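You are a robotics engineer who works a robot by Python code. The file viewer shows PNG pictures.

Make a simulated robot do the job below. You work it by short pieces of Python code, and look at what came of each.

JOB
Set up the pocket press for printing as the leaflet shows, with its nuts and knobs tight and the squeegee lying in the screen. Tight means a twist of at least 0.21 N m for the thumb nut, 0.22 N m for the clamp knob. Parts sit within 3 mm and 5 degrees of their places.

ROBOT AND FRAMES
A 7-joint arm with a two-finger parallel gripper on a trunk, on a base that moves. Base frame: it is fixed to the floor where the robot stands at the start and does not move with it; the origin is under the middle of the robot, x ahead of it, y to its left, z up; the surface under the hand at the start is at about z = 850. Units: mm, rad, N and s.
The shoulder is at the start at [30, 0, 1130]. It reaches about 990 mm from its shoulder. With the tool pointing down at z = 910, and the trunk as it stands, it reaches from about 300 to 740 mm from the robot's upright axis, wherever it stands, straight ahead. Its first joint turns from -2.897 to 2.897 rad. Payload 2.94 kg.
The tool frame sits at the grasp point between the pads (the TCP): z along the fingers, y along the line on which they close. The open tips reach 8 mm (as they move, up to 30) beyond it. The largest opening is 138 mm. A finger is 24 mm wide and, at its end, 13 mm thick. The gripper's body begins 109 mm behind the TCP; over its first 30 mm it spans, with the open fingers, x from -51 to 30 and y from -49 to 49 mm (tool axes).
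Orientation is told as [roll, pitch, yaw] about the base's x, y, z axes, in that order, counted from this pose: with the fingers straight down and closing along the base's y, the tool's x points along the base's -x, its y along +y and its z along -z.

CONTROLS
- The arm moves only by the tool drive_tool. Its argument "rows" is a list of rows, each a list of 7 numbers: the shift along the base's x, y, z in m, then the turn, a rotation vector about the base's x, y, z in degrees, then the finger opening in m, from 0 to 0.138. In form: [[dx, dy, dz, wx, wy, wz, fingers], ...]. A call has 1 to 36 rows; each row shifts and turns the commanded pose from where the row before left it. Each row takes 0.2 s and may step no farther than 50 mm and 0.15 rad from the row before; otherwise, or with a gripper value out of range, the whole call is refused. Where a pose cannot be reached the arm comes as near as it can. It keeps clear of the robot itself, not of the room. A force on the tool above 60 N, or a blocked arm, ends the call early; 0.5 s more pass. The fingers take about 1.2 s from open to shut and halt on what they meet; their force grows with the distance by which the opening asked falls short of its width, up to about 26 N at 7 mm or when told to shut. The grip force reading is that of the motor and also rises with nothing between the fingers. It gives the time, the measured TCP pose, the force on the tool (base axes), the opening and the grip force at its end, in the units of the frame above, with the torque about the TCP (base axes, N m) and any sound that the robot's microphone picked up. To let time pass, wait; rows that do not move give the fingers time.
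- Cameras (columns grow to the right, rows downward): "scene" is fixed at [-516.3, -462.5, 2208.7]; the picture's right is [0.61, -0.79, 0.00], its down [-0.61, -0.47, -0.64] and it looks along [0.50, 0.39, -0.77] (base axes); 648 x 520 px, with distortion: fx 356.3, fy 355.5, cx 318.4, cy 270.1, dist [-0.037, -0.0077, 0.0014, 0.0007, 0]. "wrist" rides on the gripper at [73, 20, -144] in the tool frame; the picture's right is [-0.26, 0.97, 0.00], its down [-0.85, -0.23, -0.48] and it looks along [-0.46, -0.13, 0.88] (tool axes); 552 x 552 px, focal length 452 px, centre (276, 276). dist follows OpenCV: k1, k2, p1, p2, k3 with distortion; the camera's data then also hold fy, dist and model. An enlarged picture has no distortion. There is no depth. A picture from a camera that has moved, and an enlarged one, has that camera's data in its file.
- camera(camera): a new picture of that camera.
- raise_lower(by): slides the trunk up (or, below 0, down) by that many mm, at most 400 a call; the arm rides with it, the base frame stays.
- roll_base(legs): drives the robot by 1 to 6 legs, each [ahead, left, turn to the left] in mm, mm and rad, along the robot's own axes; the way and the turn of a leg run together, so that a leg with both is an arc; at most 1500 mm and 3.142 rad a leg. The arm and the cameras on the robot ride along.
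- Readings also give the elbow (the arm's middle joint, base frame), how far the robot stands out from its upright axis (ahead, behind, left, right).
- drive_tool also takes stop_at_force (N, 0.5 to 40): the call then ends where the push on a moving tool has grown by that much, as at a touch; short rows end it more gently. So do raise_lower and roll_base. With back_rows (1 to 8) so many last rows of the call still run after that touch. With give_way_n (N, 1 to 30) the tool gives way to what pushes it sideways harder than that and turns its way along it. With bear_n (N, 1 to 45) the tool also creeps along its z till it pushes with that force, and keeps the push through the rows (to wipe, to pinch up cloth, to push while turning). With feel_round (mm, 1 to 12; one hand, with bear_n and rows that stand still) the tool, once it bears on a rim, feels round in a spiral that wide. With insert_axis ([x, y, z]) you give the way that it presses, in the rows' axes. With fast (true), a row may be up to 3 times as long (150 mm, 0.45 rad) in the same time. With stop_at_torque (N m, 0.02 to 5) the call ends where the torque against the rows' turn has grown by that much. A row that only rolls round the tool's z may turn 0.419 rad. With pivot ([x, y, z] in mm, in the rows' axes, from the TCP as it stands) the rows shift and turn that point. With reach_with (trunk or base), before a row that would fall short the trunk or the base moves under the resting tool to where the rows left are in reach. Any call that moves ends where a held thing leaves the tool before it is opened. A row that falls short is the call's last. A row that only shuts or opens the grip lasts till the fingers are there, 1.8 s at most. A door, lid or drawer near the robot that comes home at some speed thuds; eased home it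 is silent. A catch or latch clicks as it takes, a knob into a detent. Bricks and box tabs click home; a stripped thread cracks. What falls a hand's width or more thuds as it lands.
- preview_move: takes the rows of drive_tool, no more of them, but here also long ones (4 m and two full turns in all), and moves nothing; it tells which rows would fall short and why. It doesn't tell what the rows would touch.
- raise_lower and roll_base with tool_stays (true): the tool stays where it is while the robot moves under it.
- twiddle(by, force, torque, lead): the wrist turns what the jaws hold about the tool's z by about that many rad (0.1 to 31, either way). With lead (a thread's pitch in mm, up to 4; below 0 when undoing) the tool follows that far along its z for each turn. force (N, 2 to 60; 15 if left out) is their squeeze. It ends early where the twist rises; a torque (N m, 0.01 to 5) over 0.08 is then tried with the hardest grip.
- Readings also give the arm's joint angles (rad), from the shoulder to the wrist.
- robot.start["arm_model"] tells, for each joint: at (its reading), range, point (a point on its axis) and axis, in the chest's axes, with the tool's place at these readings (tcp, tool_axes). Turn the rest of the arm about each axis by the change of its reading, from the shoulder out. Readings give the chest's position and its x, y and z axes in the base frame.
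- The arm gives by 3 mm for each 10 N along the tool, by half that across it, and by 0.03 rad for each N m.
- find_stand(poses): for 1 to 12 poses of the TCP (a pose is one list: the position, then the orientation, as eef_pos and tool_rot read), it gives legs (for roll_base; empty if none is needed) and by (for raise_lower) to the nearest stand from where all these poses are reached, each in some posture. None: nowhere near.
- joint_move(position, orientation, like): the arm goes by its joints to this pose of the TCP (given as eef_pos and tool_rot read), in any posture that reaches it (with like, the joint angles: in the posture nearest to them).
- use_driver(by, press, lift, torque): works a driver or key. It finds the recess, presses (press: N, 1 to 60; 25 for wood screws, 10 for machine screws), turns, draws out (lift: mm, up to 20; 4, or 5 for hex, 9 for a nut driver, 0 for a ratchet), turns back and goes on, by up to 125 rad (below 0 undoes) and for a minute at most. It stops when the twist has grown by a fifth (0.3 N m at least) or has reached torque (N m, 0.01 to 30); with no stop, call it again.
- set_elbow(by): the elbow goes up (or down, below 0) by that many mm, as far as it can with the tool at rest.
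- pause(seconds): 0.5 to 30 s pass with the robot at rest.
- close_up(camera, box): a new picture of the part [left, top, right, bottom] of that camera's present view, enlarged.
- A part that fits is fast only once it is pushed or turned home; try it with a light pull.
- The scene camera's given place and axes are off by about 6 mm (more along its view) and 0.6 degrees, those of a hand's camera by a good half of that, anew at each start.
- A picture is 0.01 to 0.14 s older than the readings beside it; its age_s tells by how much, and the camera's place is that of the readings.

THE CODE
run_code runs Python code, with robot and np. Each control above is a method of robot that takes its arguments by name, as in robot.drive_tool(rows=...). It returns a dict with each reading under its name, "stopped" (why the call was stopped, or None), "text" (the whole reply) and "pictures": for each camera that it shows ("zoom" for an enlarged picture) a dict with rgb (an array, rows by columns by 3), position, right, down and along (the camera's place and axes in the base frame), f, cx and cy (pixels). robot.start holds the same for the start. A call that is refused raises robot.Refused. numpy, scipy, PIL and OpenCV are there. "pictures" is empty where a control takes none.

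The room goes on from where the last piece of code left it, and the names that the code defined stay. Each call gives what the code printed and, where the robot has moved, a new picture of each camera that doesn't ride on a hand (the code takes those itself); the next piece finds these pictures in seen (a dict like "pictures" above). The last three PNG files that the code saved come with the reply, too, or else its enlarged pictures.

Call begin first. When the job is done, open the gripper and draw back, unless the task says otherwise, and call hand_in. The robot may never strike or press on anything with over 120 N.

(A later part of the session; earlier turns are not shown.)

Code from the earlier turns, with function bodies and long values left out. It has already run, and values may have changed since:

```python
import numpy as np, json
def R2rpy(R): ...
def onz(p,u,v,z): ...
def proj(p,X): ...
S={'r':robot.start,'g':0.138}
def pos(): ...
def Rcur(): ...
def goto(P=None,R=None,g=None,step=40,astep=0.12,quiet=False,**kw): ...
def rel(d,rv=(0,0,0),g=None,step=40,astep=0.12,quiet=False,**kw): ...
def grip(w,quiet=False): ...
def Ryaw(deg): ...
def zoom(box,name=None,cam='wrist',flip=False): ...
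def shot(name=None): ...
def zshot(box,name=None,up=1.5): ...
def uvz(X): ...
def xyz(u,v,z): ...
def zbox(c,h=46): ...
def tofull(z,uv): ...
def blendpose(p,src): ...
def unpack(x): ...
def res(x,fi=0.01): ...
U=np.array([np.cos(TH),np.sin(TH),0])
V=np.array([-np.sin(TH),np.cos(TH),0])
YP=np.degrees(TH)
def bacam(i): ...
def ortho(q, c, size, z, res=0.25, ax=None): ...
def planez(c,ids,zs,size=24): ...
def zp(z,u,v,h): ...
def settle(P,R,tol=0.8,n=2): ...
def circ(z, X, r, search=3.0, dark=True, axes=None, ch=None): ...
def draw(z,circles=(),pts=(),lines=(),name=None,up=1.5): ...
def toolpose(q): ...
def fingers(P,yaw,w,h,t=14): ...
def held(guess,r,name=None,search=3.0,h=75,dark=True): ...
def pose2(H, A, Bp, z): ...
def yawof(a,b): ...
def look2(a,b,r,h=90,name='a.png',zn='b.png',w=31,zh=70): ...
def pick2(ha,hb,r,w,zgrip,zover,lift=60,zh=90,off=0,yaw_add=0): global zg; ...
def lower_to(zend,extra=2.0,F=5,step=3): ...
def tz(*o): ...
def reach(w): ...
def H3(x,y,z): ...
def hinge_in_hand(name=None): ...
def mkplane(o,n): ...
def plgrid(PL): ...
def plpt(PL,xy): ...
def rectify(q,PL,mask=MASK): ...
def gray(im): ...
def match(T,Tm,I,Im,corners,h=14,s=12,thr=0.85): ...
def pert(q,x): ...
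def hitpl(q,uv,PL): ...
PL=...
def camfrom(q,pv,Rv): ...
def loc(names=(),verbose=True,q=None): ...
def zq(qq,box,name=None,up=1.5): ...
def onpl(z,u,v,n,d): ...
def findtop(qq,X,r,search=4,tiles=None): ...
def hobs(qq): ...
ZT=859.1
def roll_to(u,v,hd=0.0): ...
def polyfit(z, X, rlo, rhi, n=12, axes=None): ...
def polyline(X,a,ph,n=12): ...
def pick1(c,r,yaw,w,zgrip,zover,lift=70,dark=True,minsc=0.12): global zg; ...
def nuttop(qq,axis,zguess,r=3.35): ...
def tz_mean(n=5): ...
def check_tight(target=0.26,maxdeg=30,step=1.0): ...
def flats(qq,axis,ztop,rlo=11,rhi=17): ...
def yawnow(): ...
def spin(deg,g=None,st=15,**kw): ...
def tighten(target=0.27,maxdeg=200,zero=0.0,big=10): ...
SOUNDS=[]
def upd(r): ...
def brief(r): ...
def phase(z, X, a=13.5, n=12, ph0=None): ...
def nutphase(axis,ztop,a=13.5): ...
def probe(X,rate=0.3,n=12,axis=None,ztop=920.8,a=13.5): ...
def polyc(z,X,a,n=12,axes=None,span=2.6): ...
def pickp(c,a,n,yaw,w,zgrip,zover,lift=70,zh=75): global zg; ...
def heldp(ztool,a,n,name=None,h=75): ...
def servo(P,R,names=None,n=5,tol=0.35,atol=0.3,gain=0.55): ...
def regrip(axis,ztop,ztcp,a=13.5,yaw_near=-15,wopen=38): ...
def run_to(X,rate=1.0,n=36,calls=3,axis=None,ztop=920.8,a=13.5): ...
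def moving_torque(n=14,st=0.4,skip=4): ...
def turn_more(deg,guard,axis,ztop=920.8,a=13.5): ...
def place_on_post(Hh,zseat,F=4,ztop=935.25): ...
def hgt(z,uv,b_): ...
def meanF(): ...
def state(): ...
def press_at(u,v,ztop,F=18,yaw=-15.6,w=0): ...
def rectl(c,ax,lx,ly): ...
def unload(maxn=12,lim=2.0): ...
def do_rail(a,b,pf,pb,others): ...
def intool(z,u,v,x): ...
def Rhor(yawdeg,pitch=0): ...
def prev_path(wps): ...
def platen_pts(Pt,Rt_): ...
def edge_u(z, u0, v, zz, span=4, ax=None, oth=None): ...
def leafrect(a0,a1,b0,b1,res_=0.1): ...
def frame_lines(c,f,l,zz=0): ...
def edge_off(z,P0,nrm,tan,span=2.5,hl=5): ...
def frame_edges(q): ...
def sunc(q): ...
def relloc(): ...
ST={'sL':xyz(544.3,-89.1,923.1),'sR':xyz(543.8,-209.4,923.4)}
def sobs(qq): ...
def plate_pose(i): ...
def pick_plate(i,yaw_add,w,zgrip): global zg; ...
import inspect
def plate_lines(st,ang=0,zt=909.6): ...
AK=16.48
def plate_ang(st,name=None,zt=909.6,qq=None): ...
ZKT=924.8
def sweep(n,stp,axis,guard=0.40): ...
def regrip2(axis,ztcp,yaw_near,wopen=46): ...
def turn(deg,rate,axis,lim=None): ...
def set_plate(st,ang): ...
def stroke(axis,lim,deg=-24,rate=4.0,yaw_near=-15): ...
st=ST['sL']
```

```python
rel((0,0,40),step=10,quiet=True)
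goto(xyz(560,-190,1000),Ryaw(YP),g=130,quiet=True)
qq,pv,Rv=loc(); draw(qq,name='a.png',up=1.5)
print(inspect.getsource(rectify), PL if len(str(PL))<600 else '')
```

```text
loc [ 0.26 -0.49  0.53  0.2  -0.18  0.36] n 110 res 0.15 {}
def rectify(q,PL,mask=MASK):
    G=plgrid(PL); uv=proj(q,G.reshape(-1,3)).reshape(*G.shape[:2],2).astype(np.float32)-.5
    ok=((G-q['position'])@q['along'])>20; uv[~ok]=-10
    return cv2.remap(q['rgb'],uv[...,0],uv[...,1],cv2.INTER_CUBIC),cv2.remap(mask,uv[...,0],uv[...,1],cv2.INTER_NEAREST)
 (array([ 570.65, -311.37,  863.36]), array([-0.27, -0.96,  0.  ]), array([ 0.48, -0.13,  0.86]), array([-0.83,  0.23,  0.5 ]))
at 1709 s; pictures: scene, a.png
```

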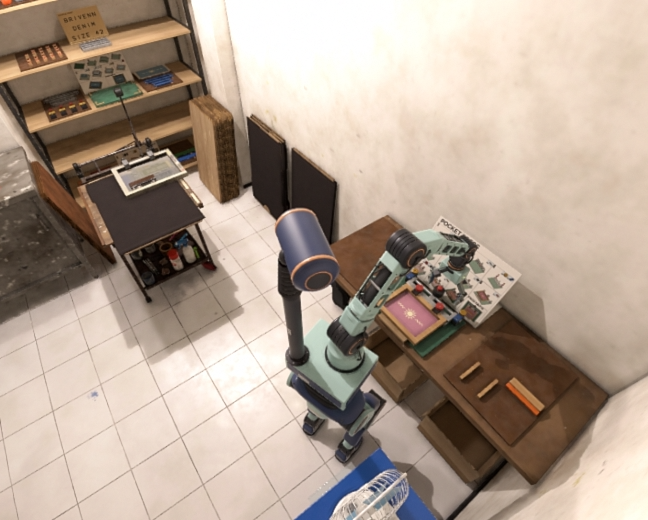

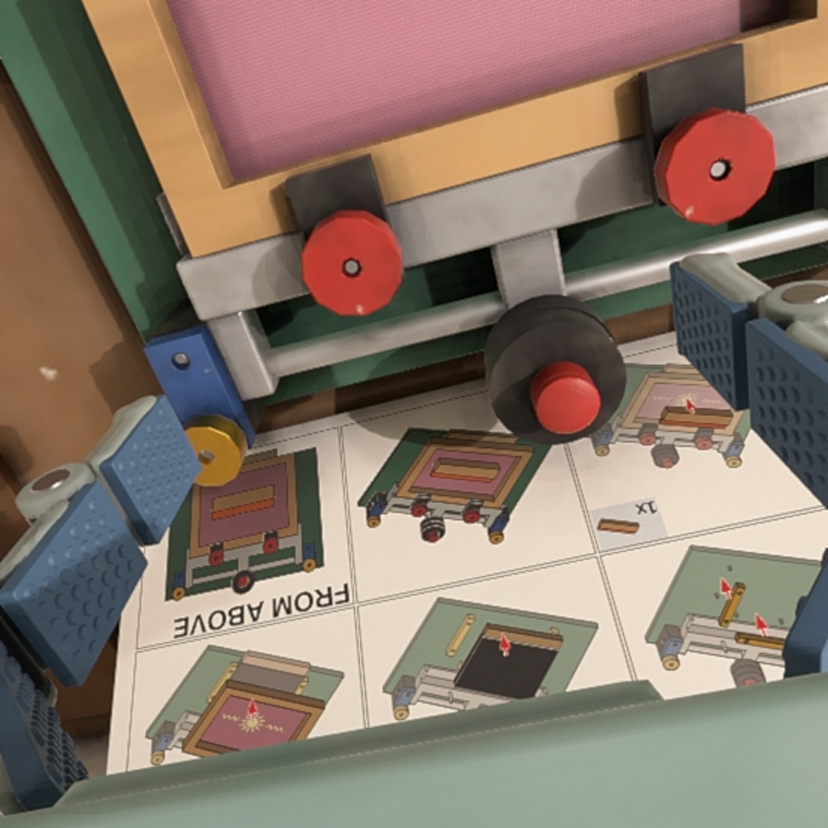

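```python
zoom([95,280,235,420],'a.png',flip=True); zoom([230,255,380,405],'b.png',flip=True)
SQ=xyz(535,-663,875)
goto(xyz(540,-300,1000),Ryaw(YP),g=90,quiet=True)
goto(xyz(505,-663,965),Ryaw(YP),g=130,quiet=True)
qs1=shot(); draw(qs1,name='c.png',up=1.5)
```

```text
at 1713 s; pictures: scene, a.png, b.png, c.png
```

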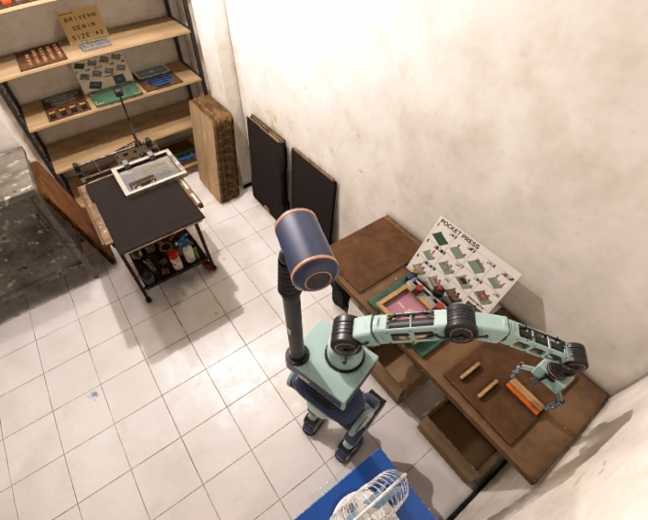

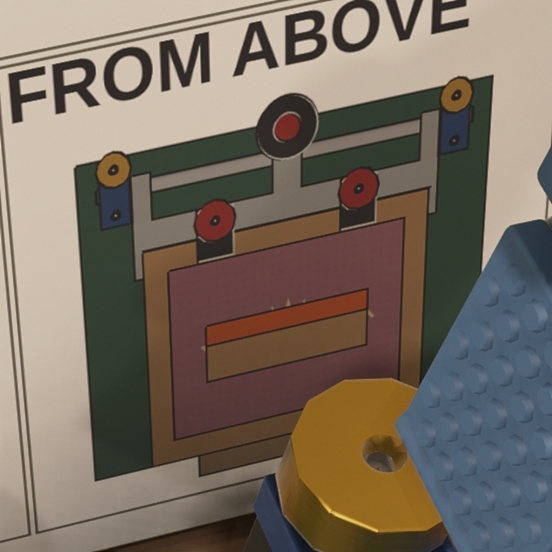

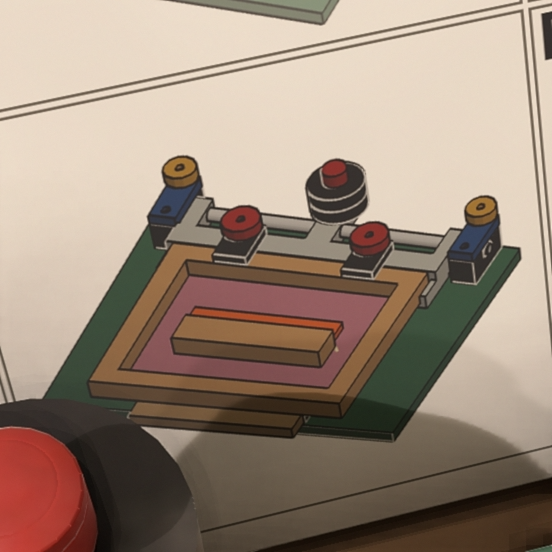

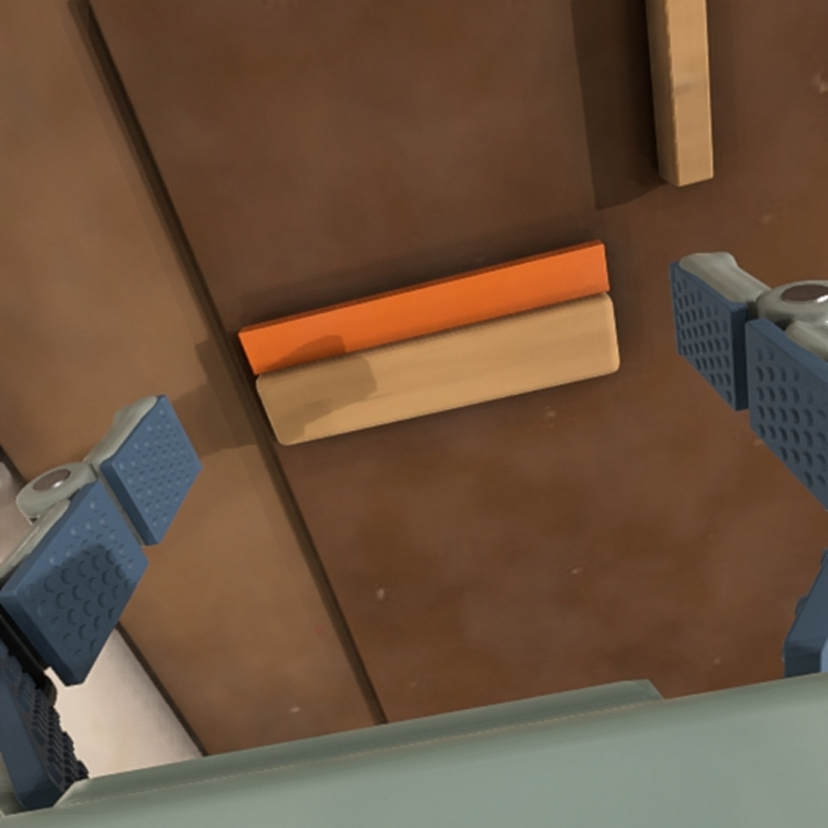

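```python
zA=zshot([140,200,250,310],'a.png'); zB=zshot([340,145,450,255],'b.png')
goto(xyz(535,-663,945),Ryaw(YP-90),g=90,quiet=True)
qs2=shot(); draw(qs2,name='c.png',up=1.5); print(S['r']['joint angles'],pos())
```

```text
[0.983, 1.185, -0.377, 0.571, 0.351, 1.428, 0.67] [ 337.  -785.   943.7]
at 1716 s; pictures: scene, a.png, b.png, c.png
```

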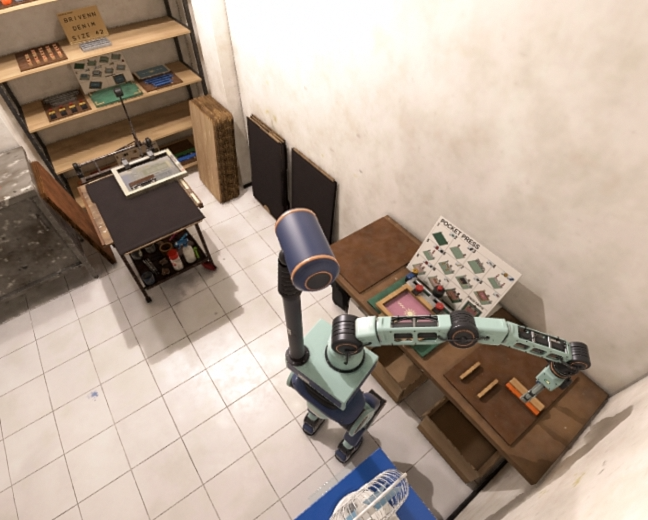

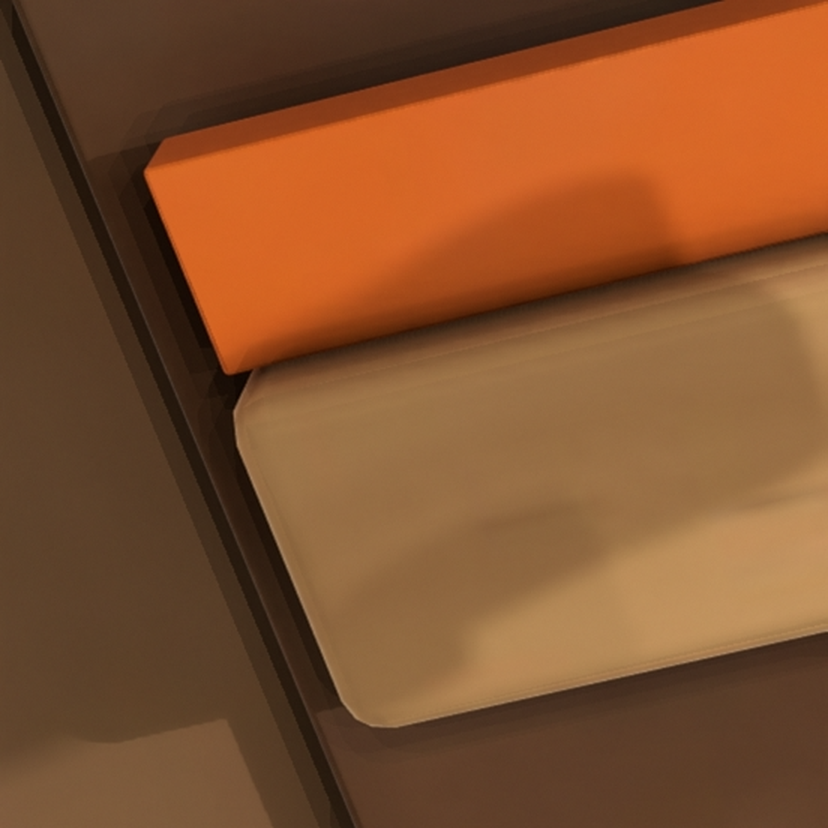

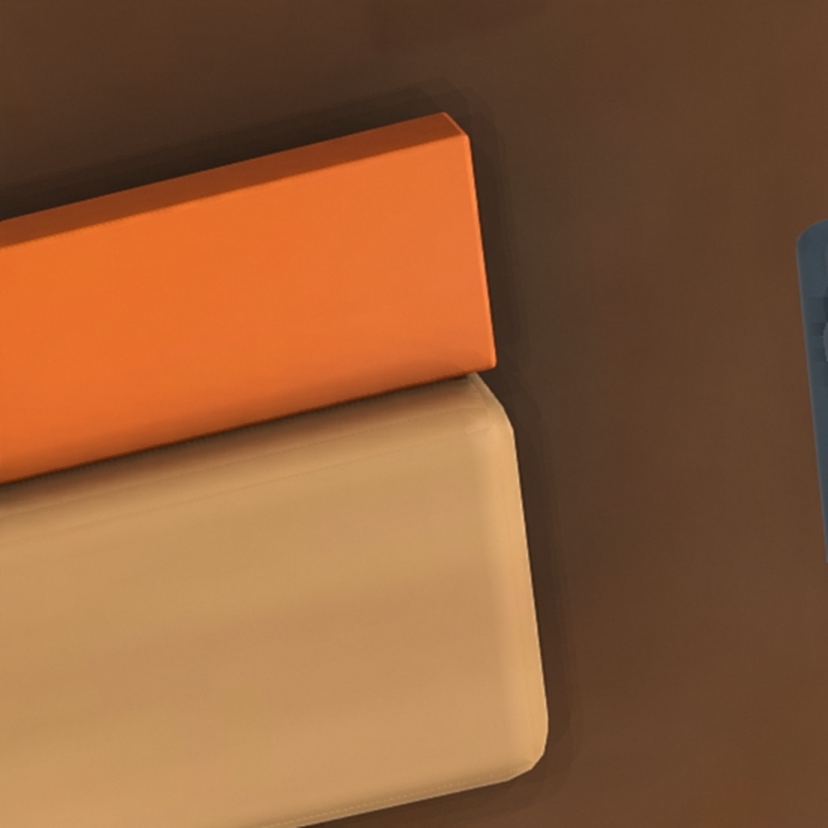

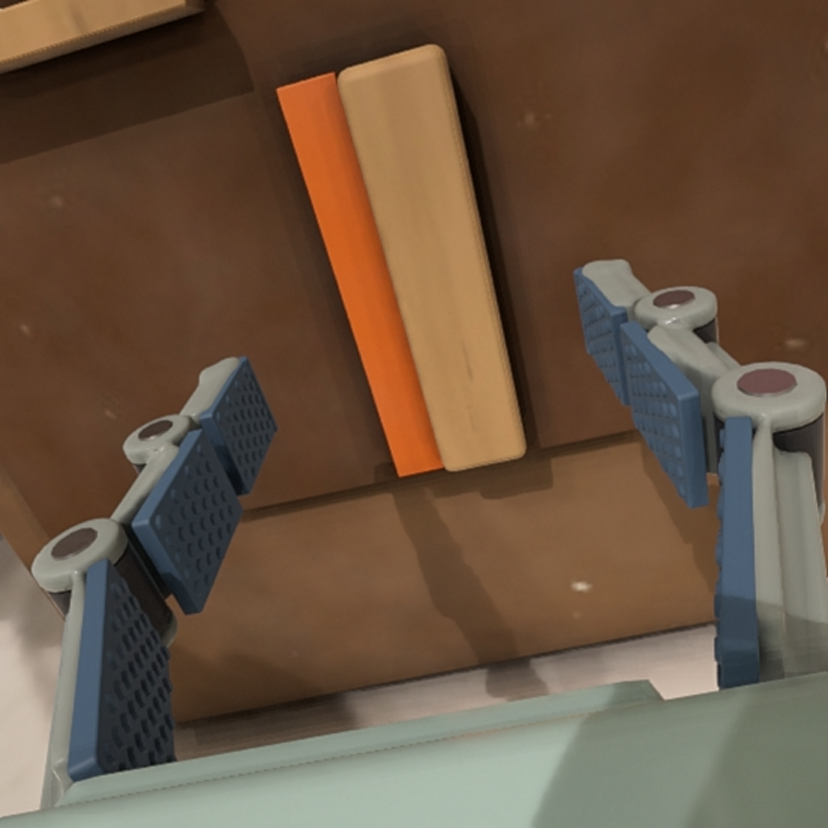

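```python
zC=zshot([170,5,310,145],'a.png'); zD=zshot([245,240,365,360],'b.png')
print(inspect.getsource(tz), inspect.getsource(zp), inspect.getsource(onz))
```

```text
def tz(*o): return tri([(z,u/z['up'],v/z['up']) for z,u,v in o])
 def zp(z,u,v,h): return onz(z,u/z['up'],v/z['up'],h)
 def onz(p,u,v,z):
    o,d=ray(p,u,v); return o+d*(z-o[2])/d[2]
at 1716 s; pictures: a.png, b.png
```

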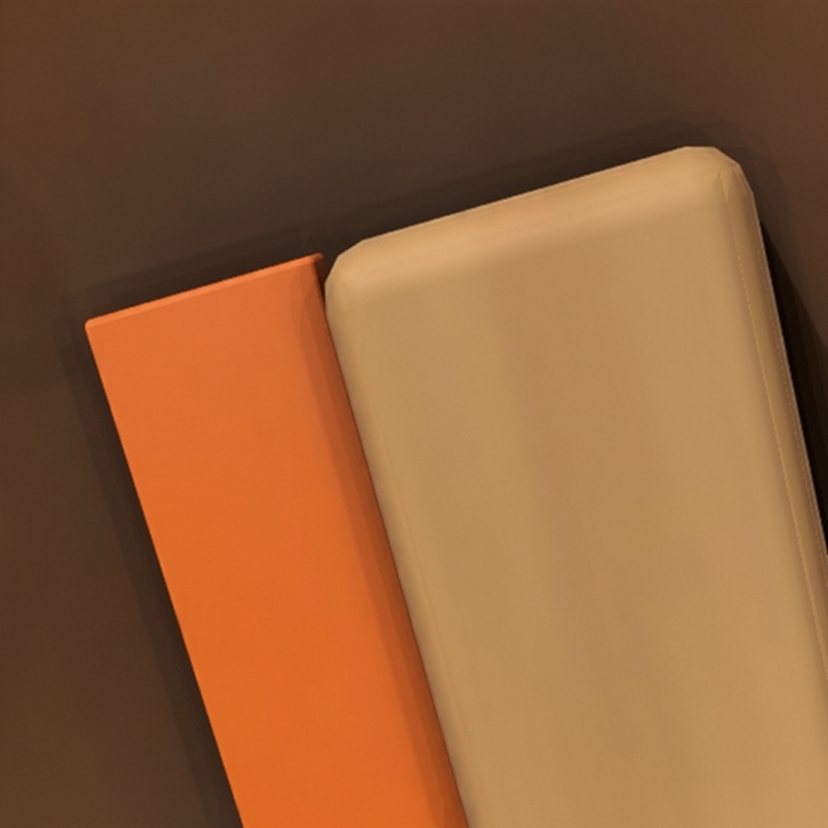

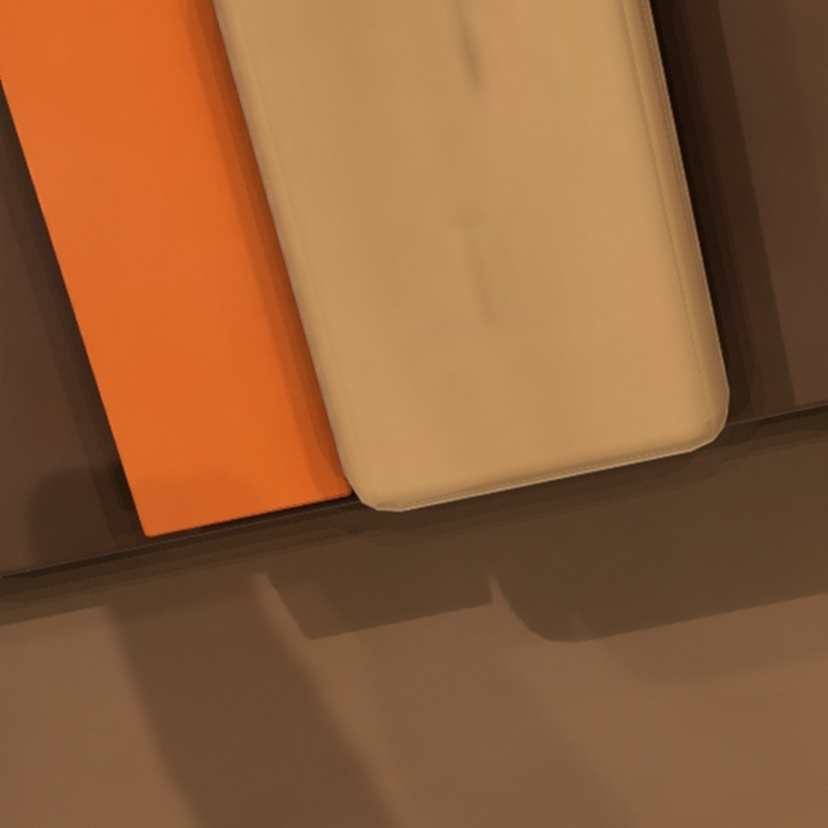

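```python
BL,e1=tz((zB,469,135),(zC,86,323)); BR,e2=tz((zA,144,174),(zD,146,537)); BLi,e3=tz((zB,496,367),(zC,319,255)); BRi,e4=tz((zA,227,375),(zD,351,496))
for X,e in ((BL,e1),(BR,e2),(BLi,e3),(BRi,e4)): print(uvz(X),e)
print(np.linalg.norm(BL-BR), yawof(BR,BL)-90-YP)
for h in (872,874,876,878): print(h,uvz(zp(zA,600,681,h)),uvz(zp(zB,400,804,h)),uvz(zp(zC,790,360,h)),uvz(zp(zD,690,190,h)))
print('blade bottom',[uvz(zp(zB,446,112,h)) for h in (859,862,865)],[uvz(zp(zA,164,138,h)) for h in (859,862,865)])
```

```text
[ 512.73 -591.8   871.68] [0.37 0.37]
[ 508.81 -732.61  872.2 ] [0.11 0.11]
[ 530.92 -592.27  871.01] [0.39 0.39]
[ 526.55 -733.07  872.3 ] [0.24 0.24]
140.8608959575314 -1.5965307191165365
872 [ 561.37 -713.74  872.  ] [ 564.41 -604.59  872.  ] [ 562.87 -608.99  872.  ] [ 559.93 -712.76  872.  ]
874 [ 560.32 -713.13  874.  ] [ 563.33 -604.88  874.  ] [ 562.82 -608.84  874.  ] [ 559.9  -711.68  874.  ]
876 [ 559.27 -712.53  876.  ] [ 562.26 -605.16  876.  ] [ 562.76 -608.7   876.  ] [ 559.87 -710.59  876.  ]
878 [ 558.22 -711.93  878.  ] [ 561.18 -605.45  878.  ] [ 562.71 -608.56  878.  ] [ 559.85 -709.51  878.  ]
blade bottom [array([ 514.52, -590.38,  859.  ]), array([ 513.57, -590.95,  862.  ]), array([ 512.62, -591.52,  865.  ])] [array([ 510.4 , -734.71,  859.  ]), array([ 509.5 , -733.61,  862.  ]), array([ 508.59, -732.5 ,  865.  ])]
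at 1716 s; pictures: none, as the robot has not moved
```

```python
ysq=YP-1.5; dsq=np.array([np.cos(np.radians(ysq)),np.sin(np.radians(ysq)),0])
Cs=(BL+BR)/2+dsq*25; Rg=Ryaw(ysq-90); Pg=Cs*[1,1,0]+[0,0,922]
goto(Pg,Rg,g=62,step=12,quiet=True); settle(Pg,Rg)
q=shot(); tp_=toolpose(q)[0]; print(uvz(tp_),uvz(Cs))
draw(q,lines=fingers(Cs,ysq-90,62,868,13)+[rectl(Cs*[1,1,0]+[0,0,872],dsq,50,140.5)],name='a.png')
e=Cs-tp_; e[2]=0; rel(e*0.7,quiet=True)
r=rel((0,0,892-tp_[2]),step=4,stop_at_force=3,quiet=True); print(r['stopped'],pos())
if not r['stopped']:
    grip(54,quiet=True); grip(0); zg=pos()[2]; shot('b.png')
    rel((0,0,45),step=9); print(meanF()); qh=shot('c.png')
```

```text
[ 536.3  -662.    922.63] [ 535.76 -662.86  871.94]
None [ 338.2 -783.8  893.4]
t=1721.6 pos=[ 338.3 -783.8  893.5] rot=[   0.6   -0.2 -107.3] F=[ 0.4 -0.9  0.5] T=[-0.02, -0.01, 0.03] w=50.1 gf=25.5 meanF=[-0.46, -0.22, -0.01]
t=1723.1 pos=[ 339.3 -783.   937.4] rot=[   0.4   -0.2 -107.5] F=[ 0.1 -0.4 -1.2] T=[0.02, 0.0, 0.02] w=50.1 gf=25.3
[-0.02  0.06 -1.02]
at 1724 s; pictures: scene, a.png, b.png, c.png
```

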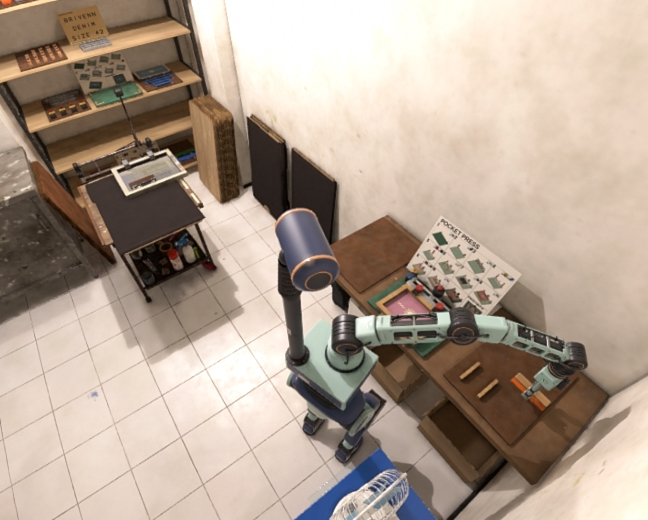

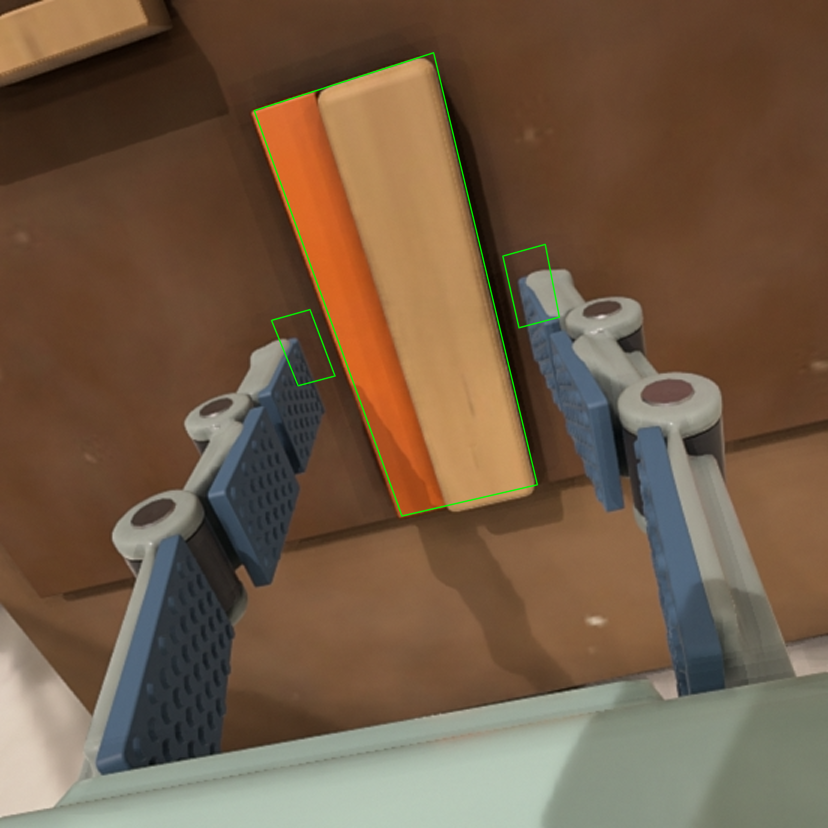

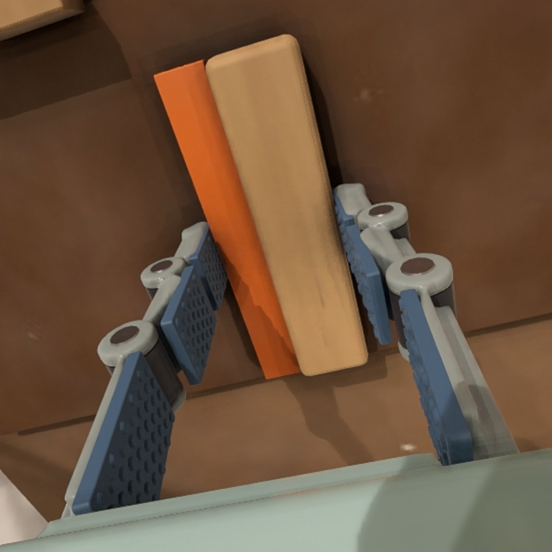

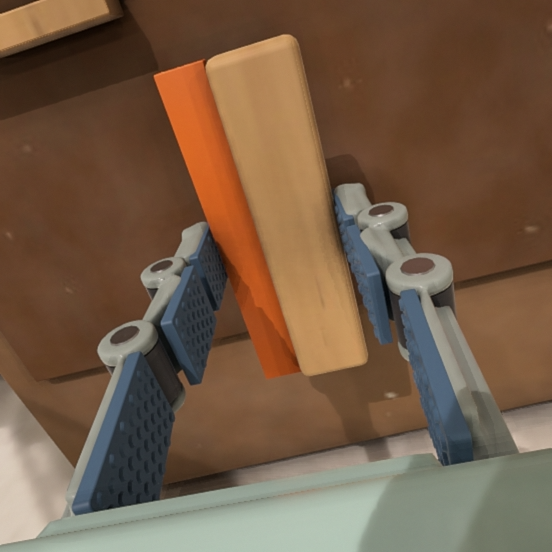

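```python
goto(xyz(490,-590,965),step=20,quiet=True); goto(xyz(450,-430,975),step=25,quiet=True)
spin(181.7,st=6.5); print(np.degrees(R2rpy(Rcur())),S['r']['joint angles'])
Rp=Ryaw(YP+90); Tq=xyz(432.6,-148.6,975)
goto(Tq,Rp,step=25,quiet=True); goto(Tq*[1,1,0]+[0,0,945],Rp,step=10,quiet=True); settle(Tq*[1,1,0]+[0,0,945],Rp)
q=shot(); draw(q,name='a.png',up=1.5); print(meanF(),S['r']['gripper_width'])
```

```text
[ 0.46  0.11 74.31] [1.047, 0.447, 0.223, 1.819, -0.131, 0.894, -2.053]
[-0.11 -0.13 -1.13] 50.1
at 1739 s; pictures: scene, a.png
```

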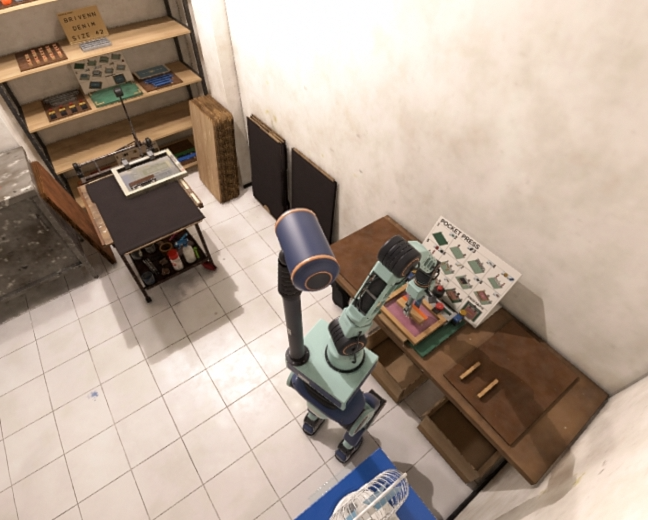

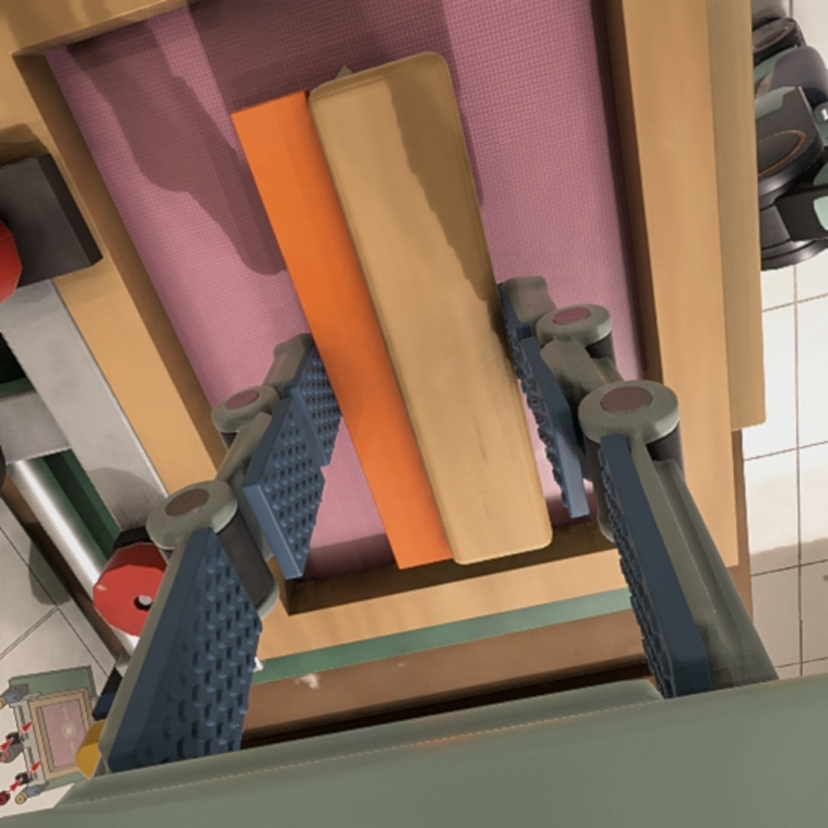

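```python
Pt,Rt_=toolpose(q); q['up']=1.5
zb=Pt[2]-(zg-872)
A_=zp(q,232,113,zb); B_=zp(q,398.5,569,zb); print(uvz(A_),uvz(B_),np.linalg.norm(A_-B_),uvz(Pt))
print('frame inner rear corners',uvz(zp(q,14,56,900.2)),uvz(zp(q,289,616,900.2)),'front inner',uvz(zp(q,626,20,900.2)),uvz(zp(q,661,370,900.2)))
draw(q,lines=frame_lines(xyz(437.1,-148.6,900.2),U,V),name='a.png',up=1.5)
```

```text
[ 456.05 -220.67  923.96] [458.09 -79.35 923.96] 141.335748716261 [ 432.11 -150.04  945.46]
frame inner rear corners [ 509.89 -247.67  900.2 ] [512.27 -48.09 900.2 ] front inner [ 360.3  -213.25  900.2 ] [ 362.02 -114.83  900.2 ]
at 1739 s; pictures: a.png
```

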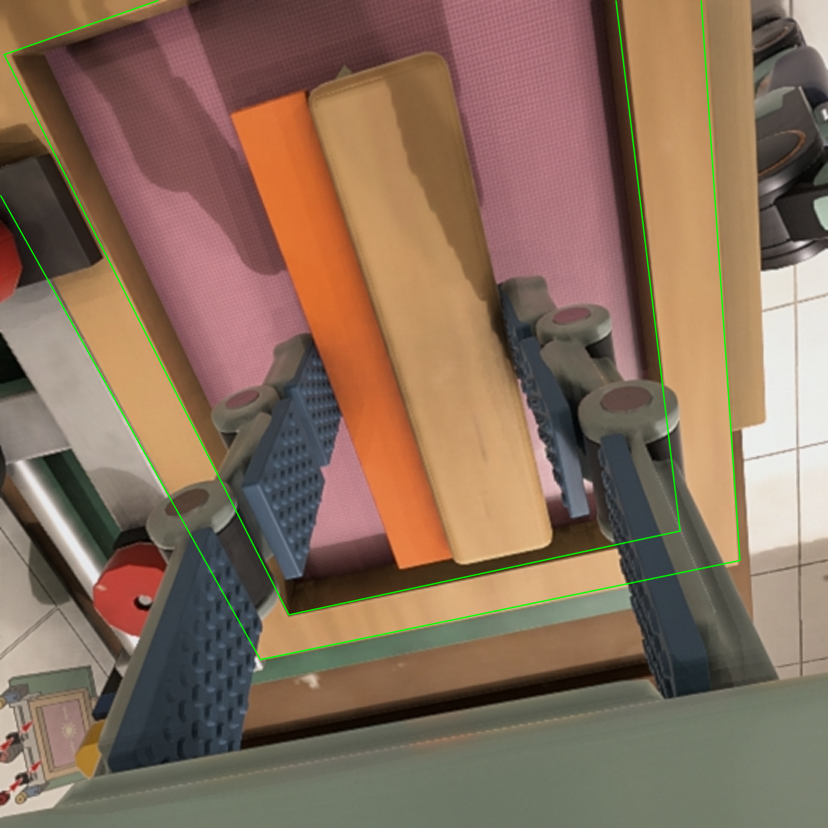

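```python
rel(U*-0.7+V*2.0,quiet=True)
zs=880+zg-ZT
rel((0,0,zs+8-pos()[2]),step=5,stop_at_force=3,quiet=True); print(uvz(pos()))
h=lower_to(zs,F=2.5,step=1.5,extra=3)
print(meanF(),uvz(pos())); q=shot(); draw(q,lines=frame_lines(xyz(437.1,-148.6,900.2),U,V),name='a.png',up=1.5)
```

```text
[ 433.18 -147.78  922.4 ]
t=1743.3 pos=[ 376.1 -258.7  915.4] rot=[ 0.3 -0.1 74.2] F=[-0.4  0.5  0.3] T=[0.04, 0.04, 0.0] w=50.1 gf=25.8
  STOPPED: stopped in row 7: the force on the tool changed by as much as was aske
height over seat 1.0
[-0.01 -0.21  0.25] [ 431.8  -148.06  915.4 ]
at 1744 s; pictures: scene, a.png
```

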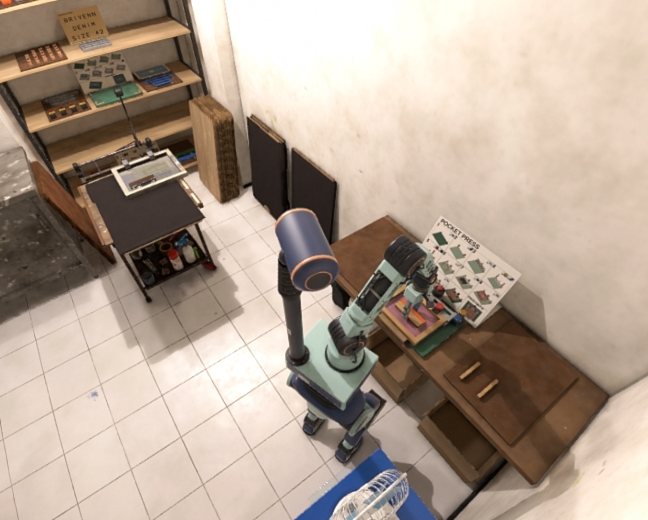

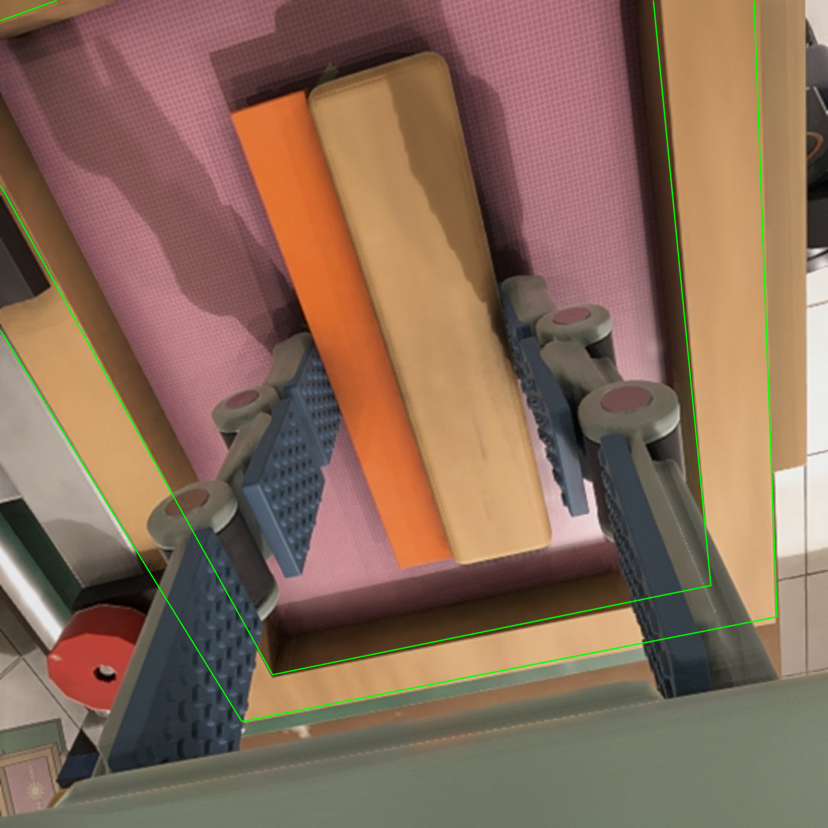

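```python
grip(55,quiet=True); grip(64); rel((0,0,50),step=10,quiet=True)
q=shot('c.png')
goto(xyz(440,-148.6,1010),Ryaw(YP+45),g=130,quiet=True); goto(xyz(470,-160,1060),Ryaw(YP),quiet=True)
qq,pv,Rv=loc()
L=frame_lines(xyz(437.1,-148.6,900.2),U,V)+[rectl(xyz(448,-148.6,893),U,18,140),plate_lines(ST['sL']),plate_lines(ST['sR'])]
draw(qq,lines=L,name='a.png',up=2); draw(qq,name='b.png',up=2); print(SOUNDS)
```

```text
t=1745.1 pos=[ 376.1 -258.7  915.5] rot=[ 0.3 -0.1 74.2] F=[ 0.3  0.  -0.3] T=[0.01, 0.02, 0.0] w=64.2 gf=0.1 meanF=[-0.11, -0.44, -0.06]
  loc [-0.64 -0.29  0.79  0.2  -0.21 -0.72] n 123 res 0.11 {}
[(721.0, 'out of reach, approached as far as the arm can: row 5 (row 5: the arm is stretched; short by 8.0 mm and 0.0 rad)'), (883.8, 'heard: snap')]
at 1750 s; pictures: scene, c.png, a.png, b.png
```

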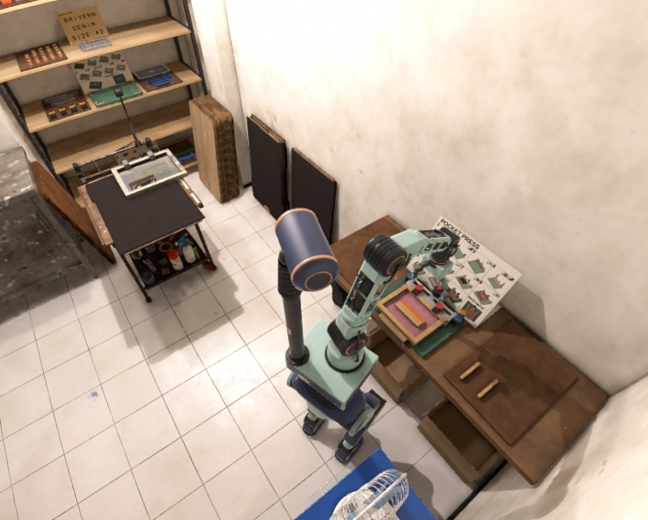

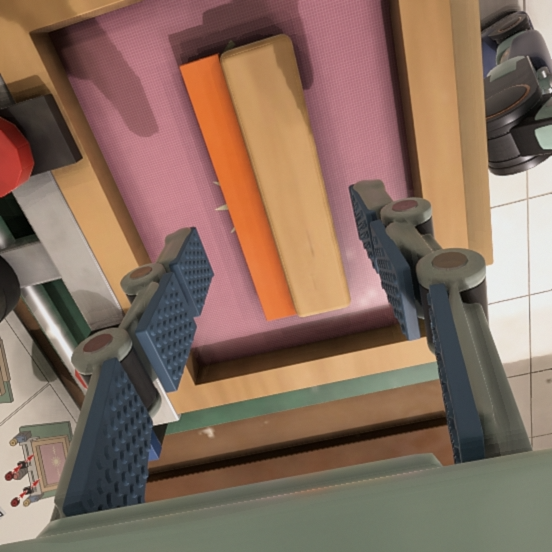

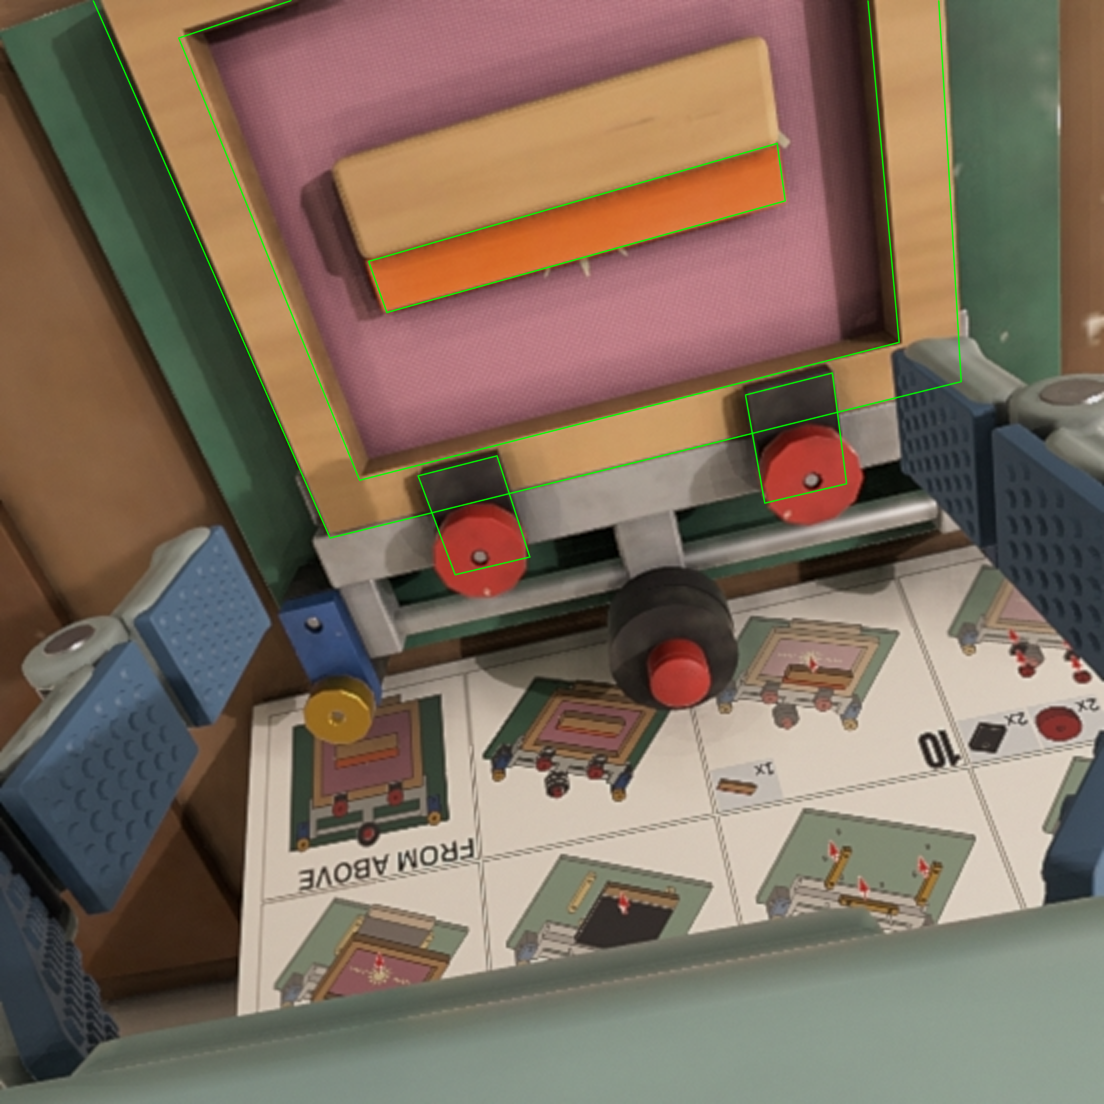

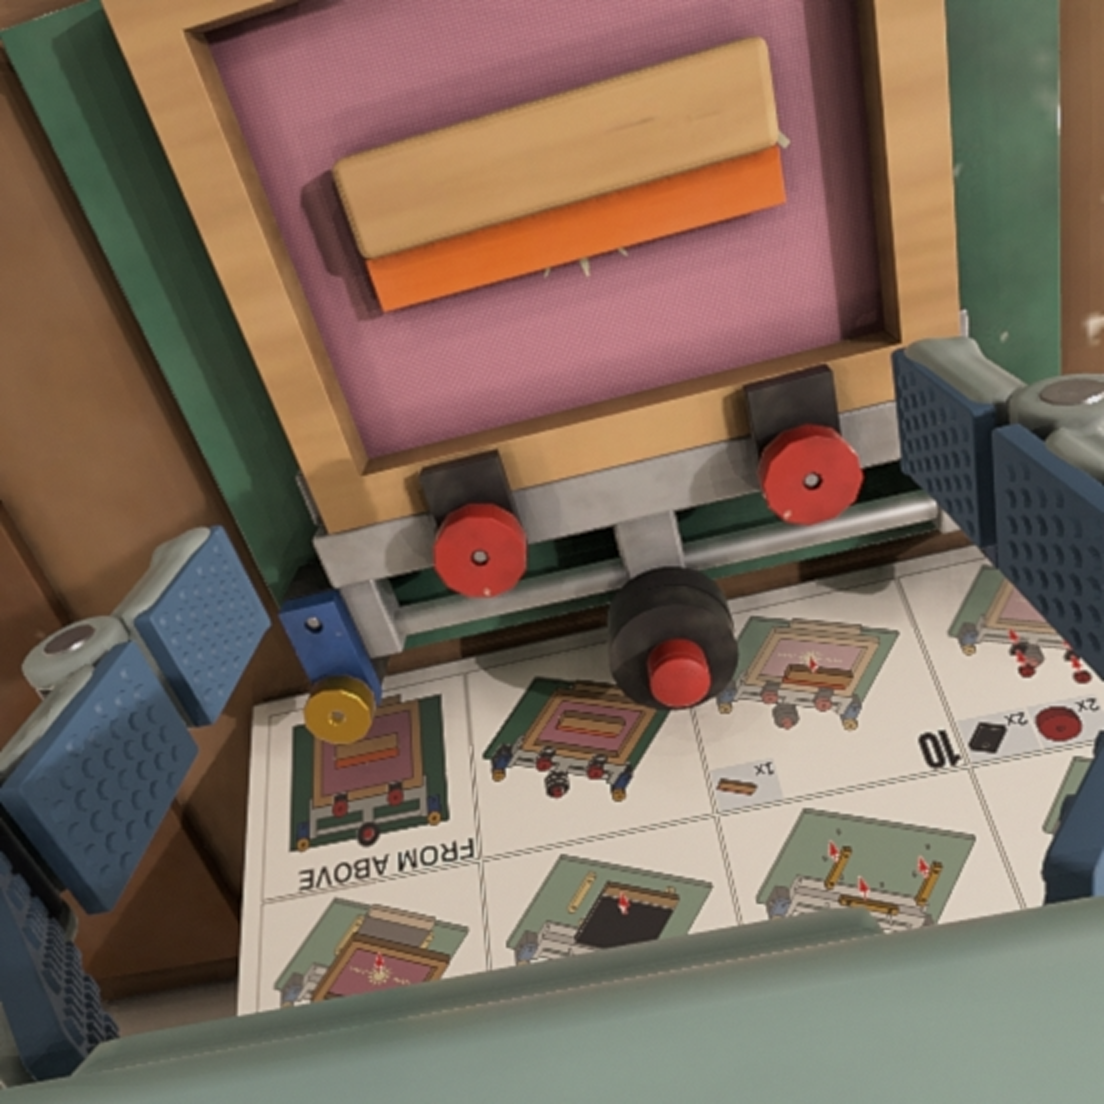

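```python
goto(xyz(520,-235,985),Ryaw(YP),g=130,quiet=True)
qq,pv,Rv=loc(); zR=zq(qq,zbox(proj(qq,xyz(525,-262,900)),80)); draw(zR,lines=frame_lines(xyz(437.1,-148.6,900.2),U,V),name='a.png')
goto(xyz(520,-45,985),Ryaw(YP),quiet=True)
qq,pv,Rv=loc(); zL=zq(qq,zbox(proj(qq,xyz(525,-35,900)),80)); draw(zL,lines=frame_lines(xyz(437.1,-148.6,900.2),U,V),name='b.png')
goto(xyz(400,-165,1080),Ryaw(YP),quiet=True)
qq,pv,Rv=loc(); draw(qq,lines=frame_lines(xyz(437.1,-148.6,900.2),U,V),name='c.png',up=2)
```

```text
loc [-0.11 -0.82 -0.21  0.65 -0.13 -0.69] n 70 res 0.13 {}
  loc [ 0.14  0.45  0.71 -0.58 -0.09  0.51] n 77 res 0.14 {}
  loc [-0.62  0.45  0.58  1.07 -0.38 -0.27] n 102 res 0.08 {}
at 1754 s; pictures: scene, a.png, b.png, c.png
```

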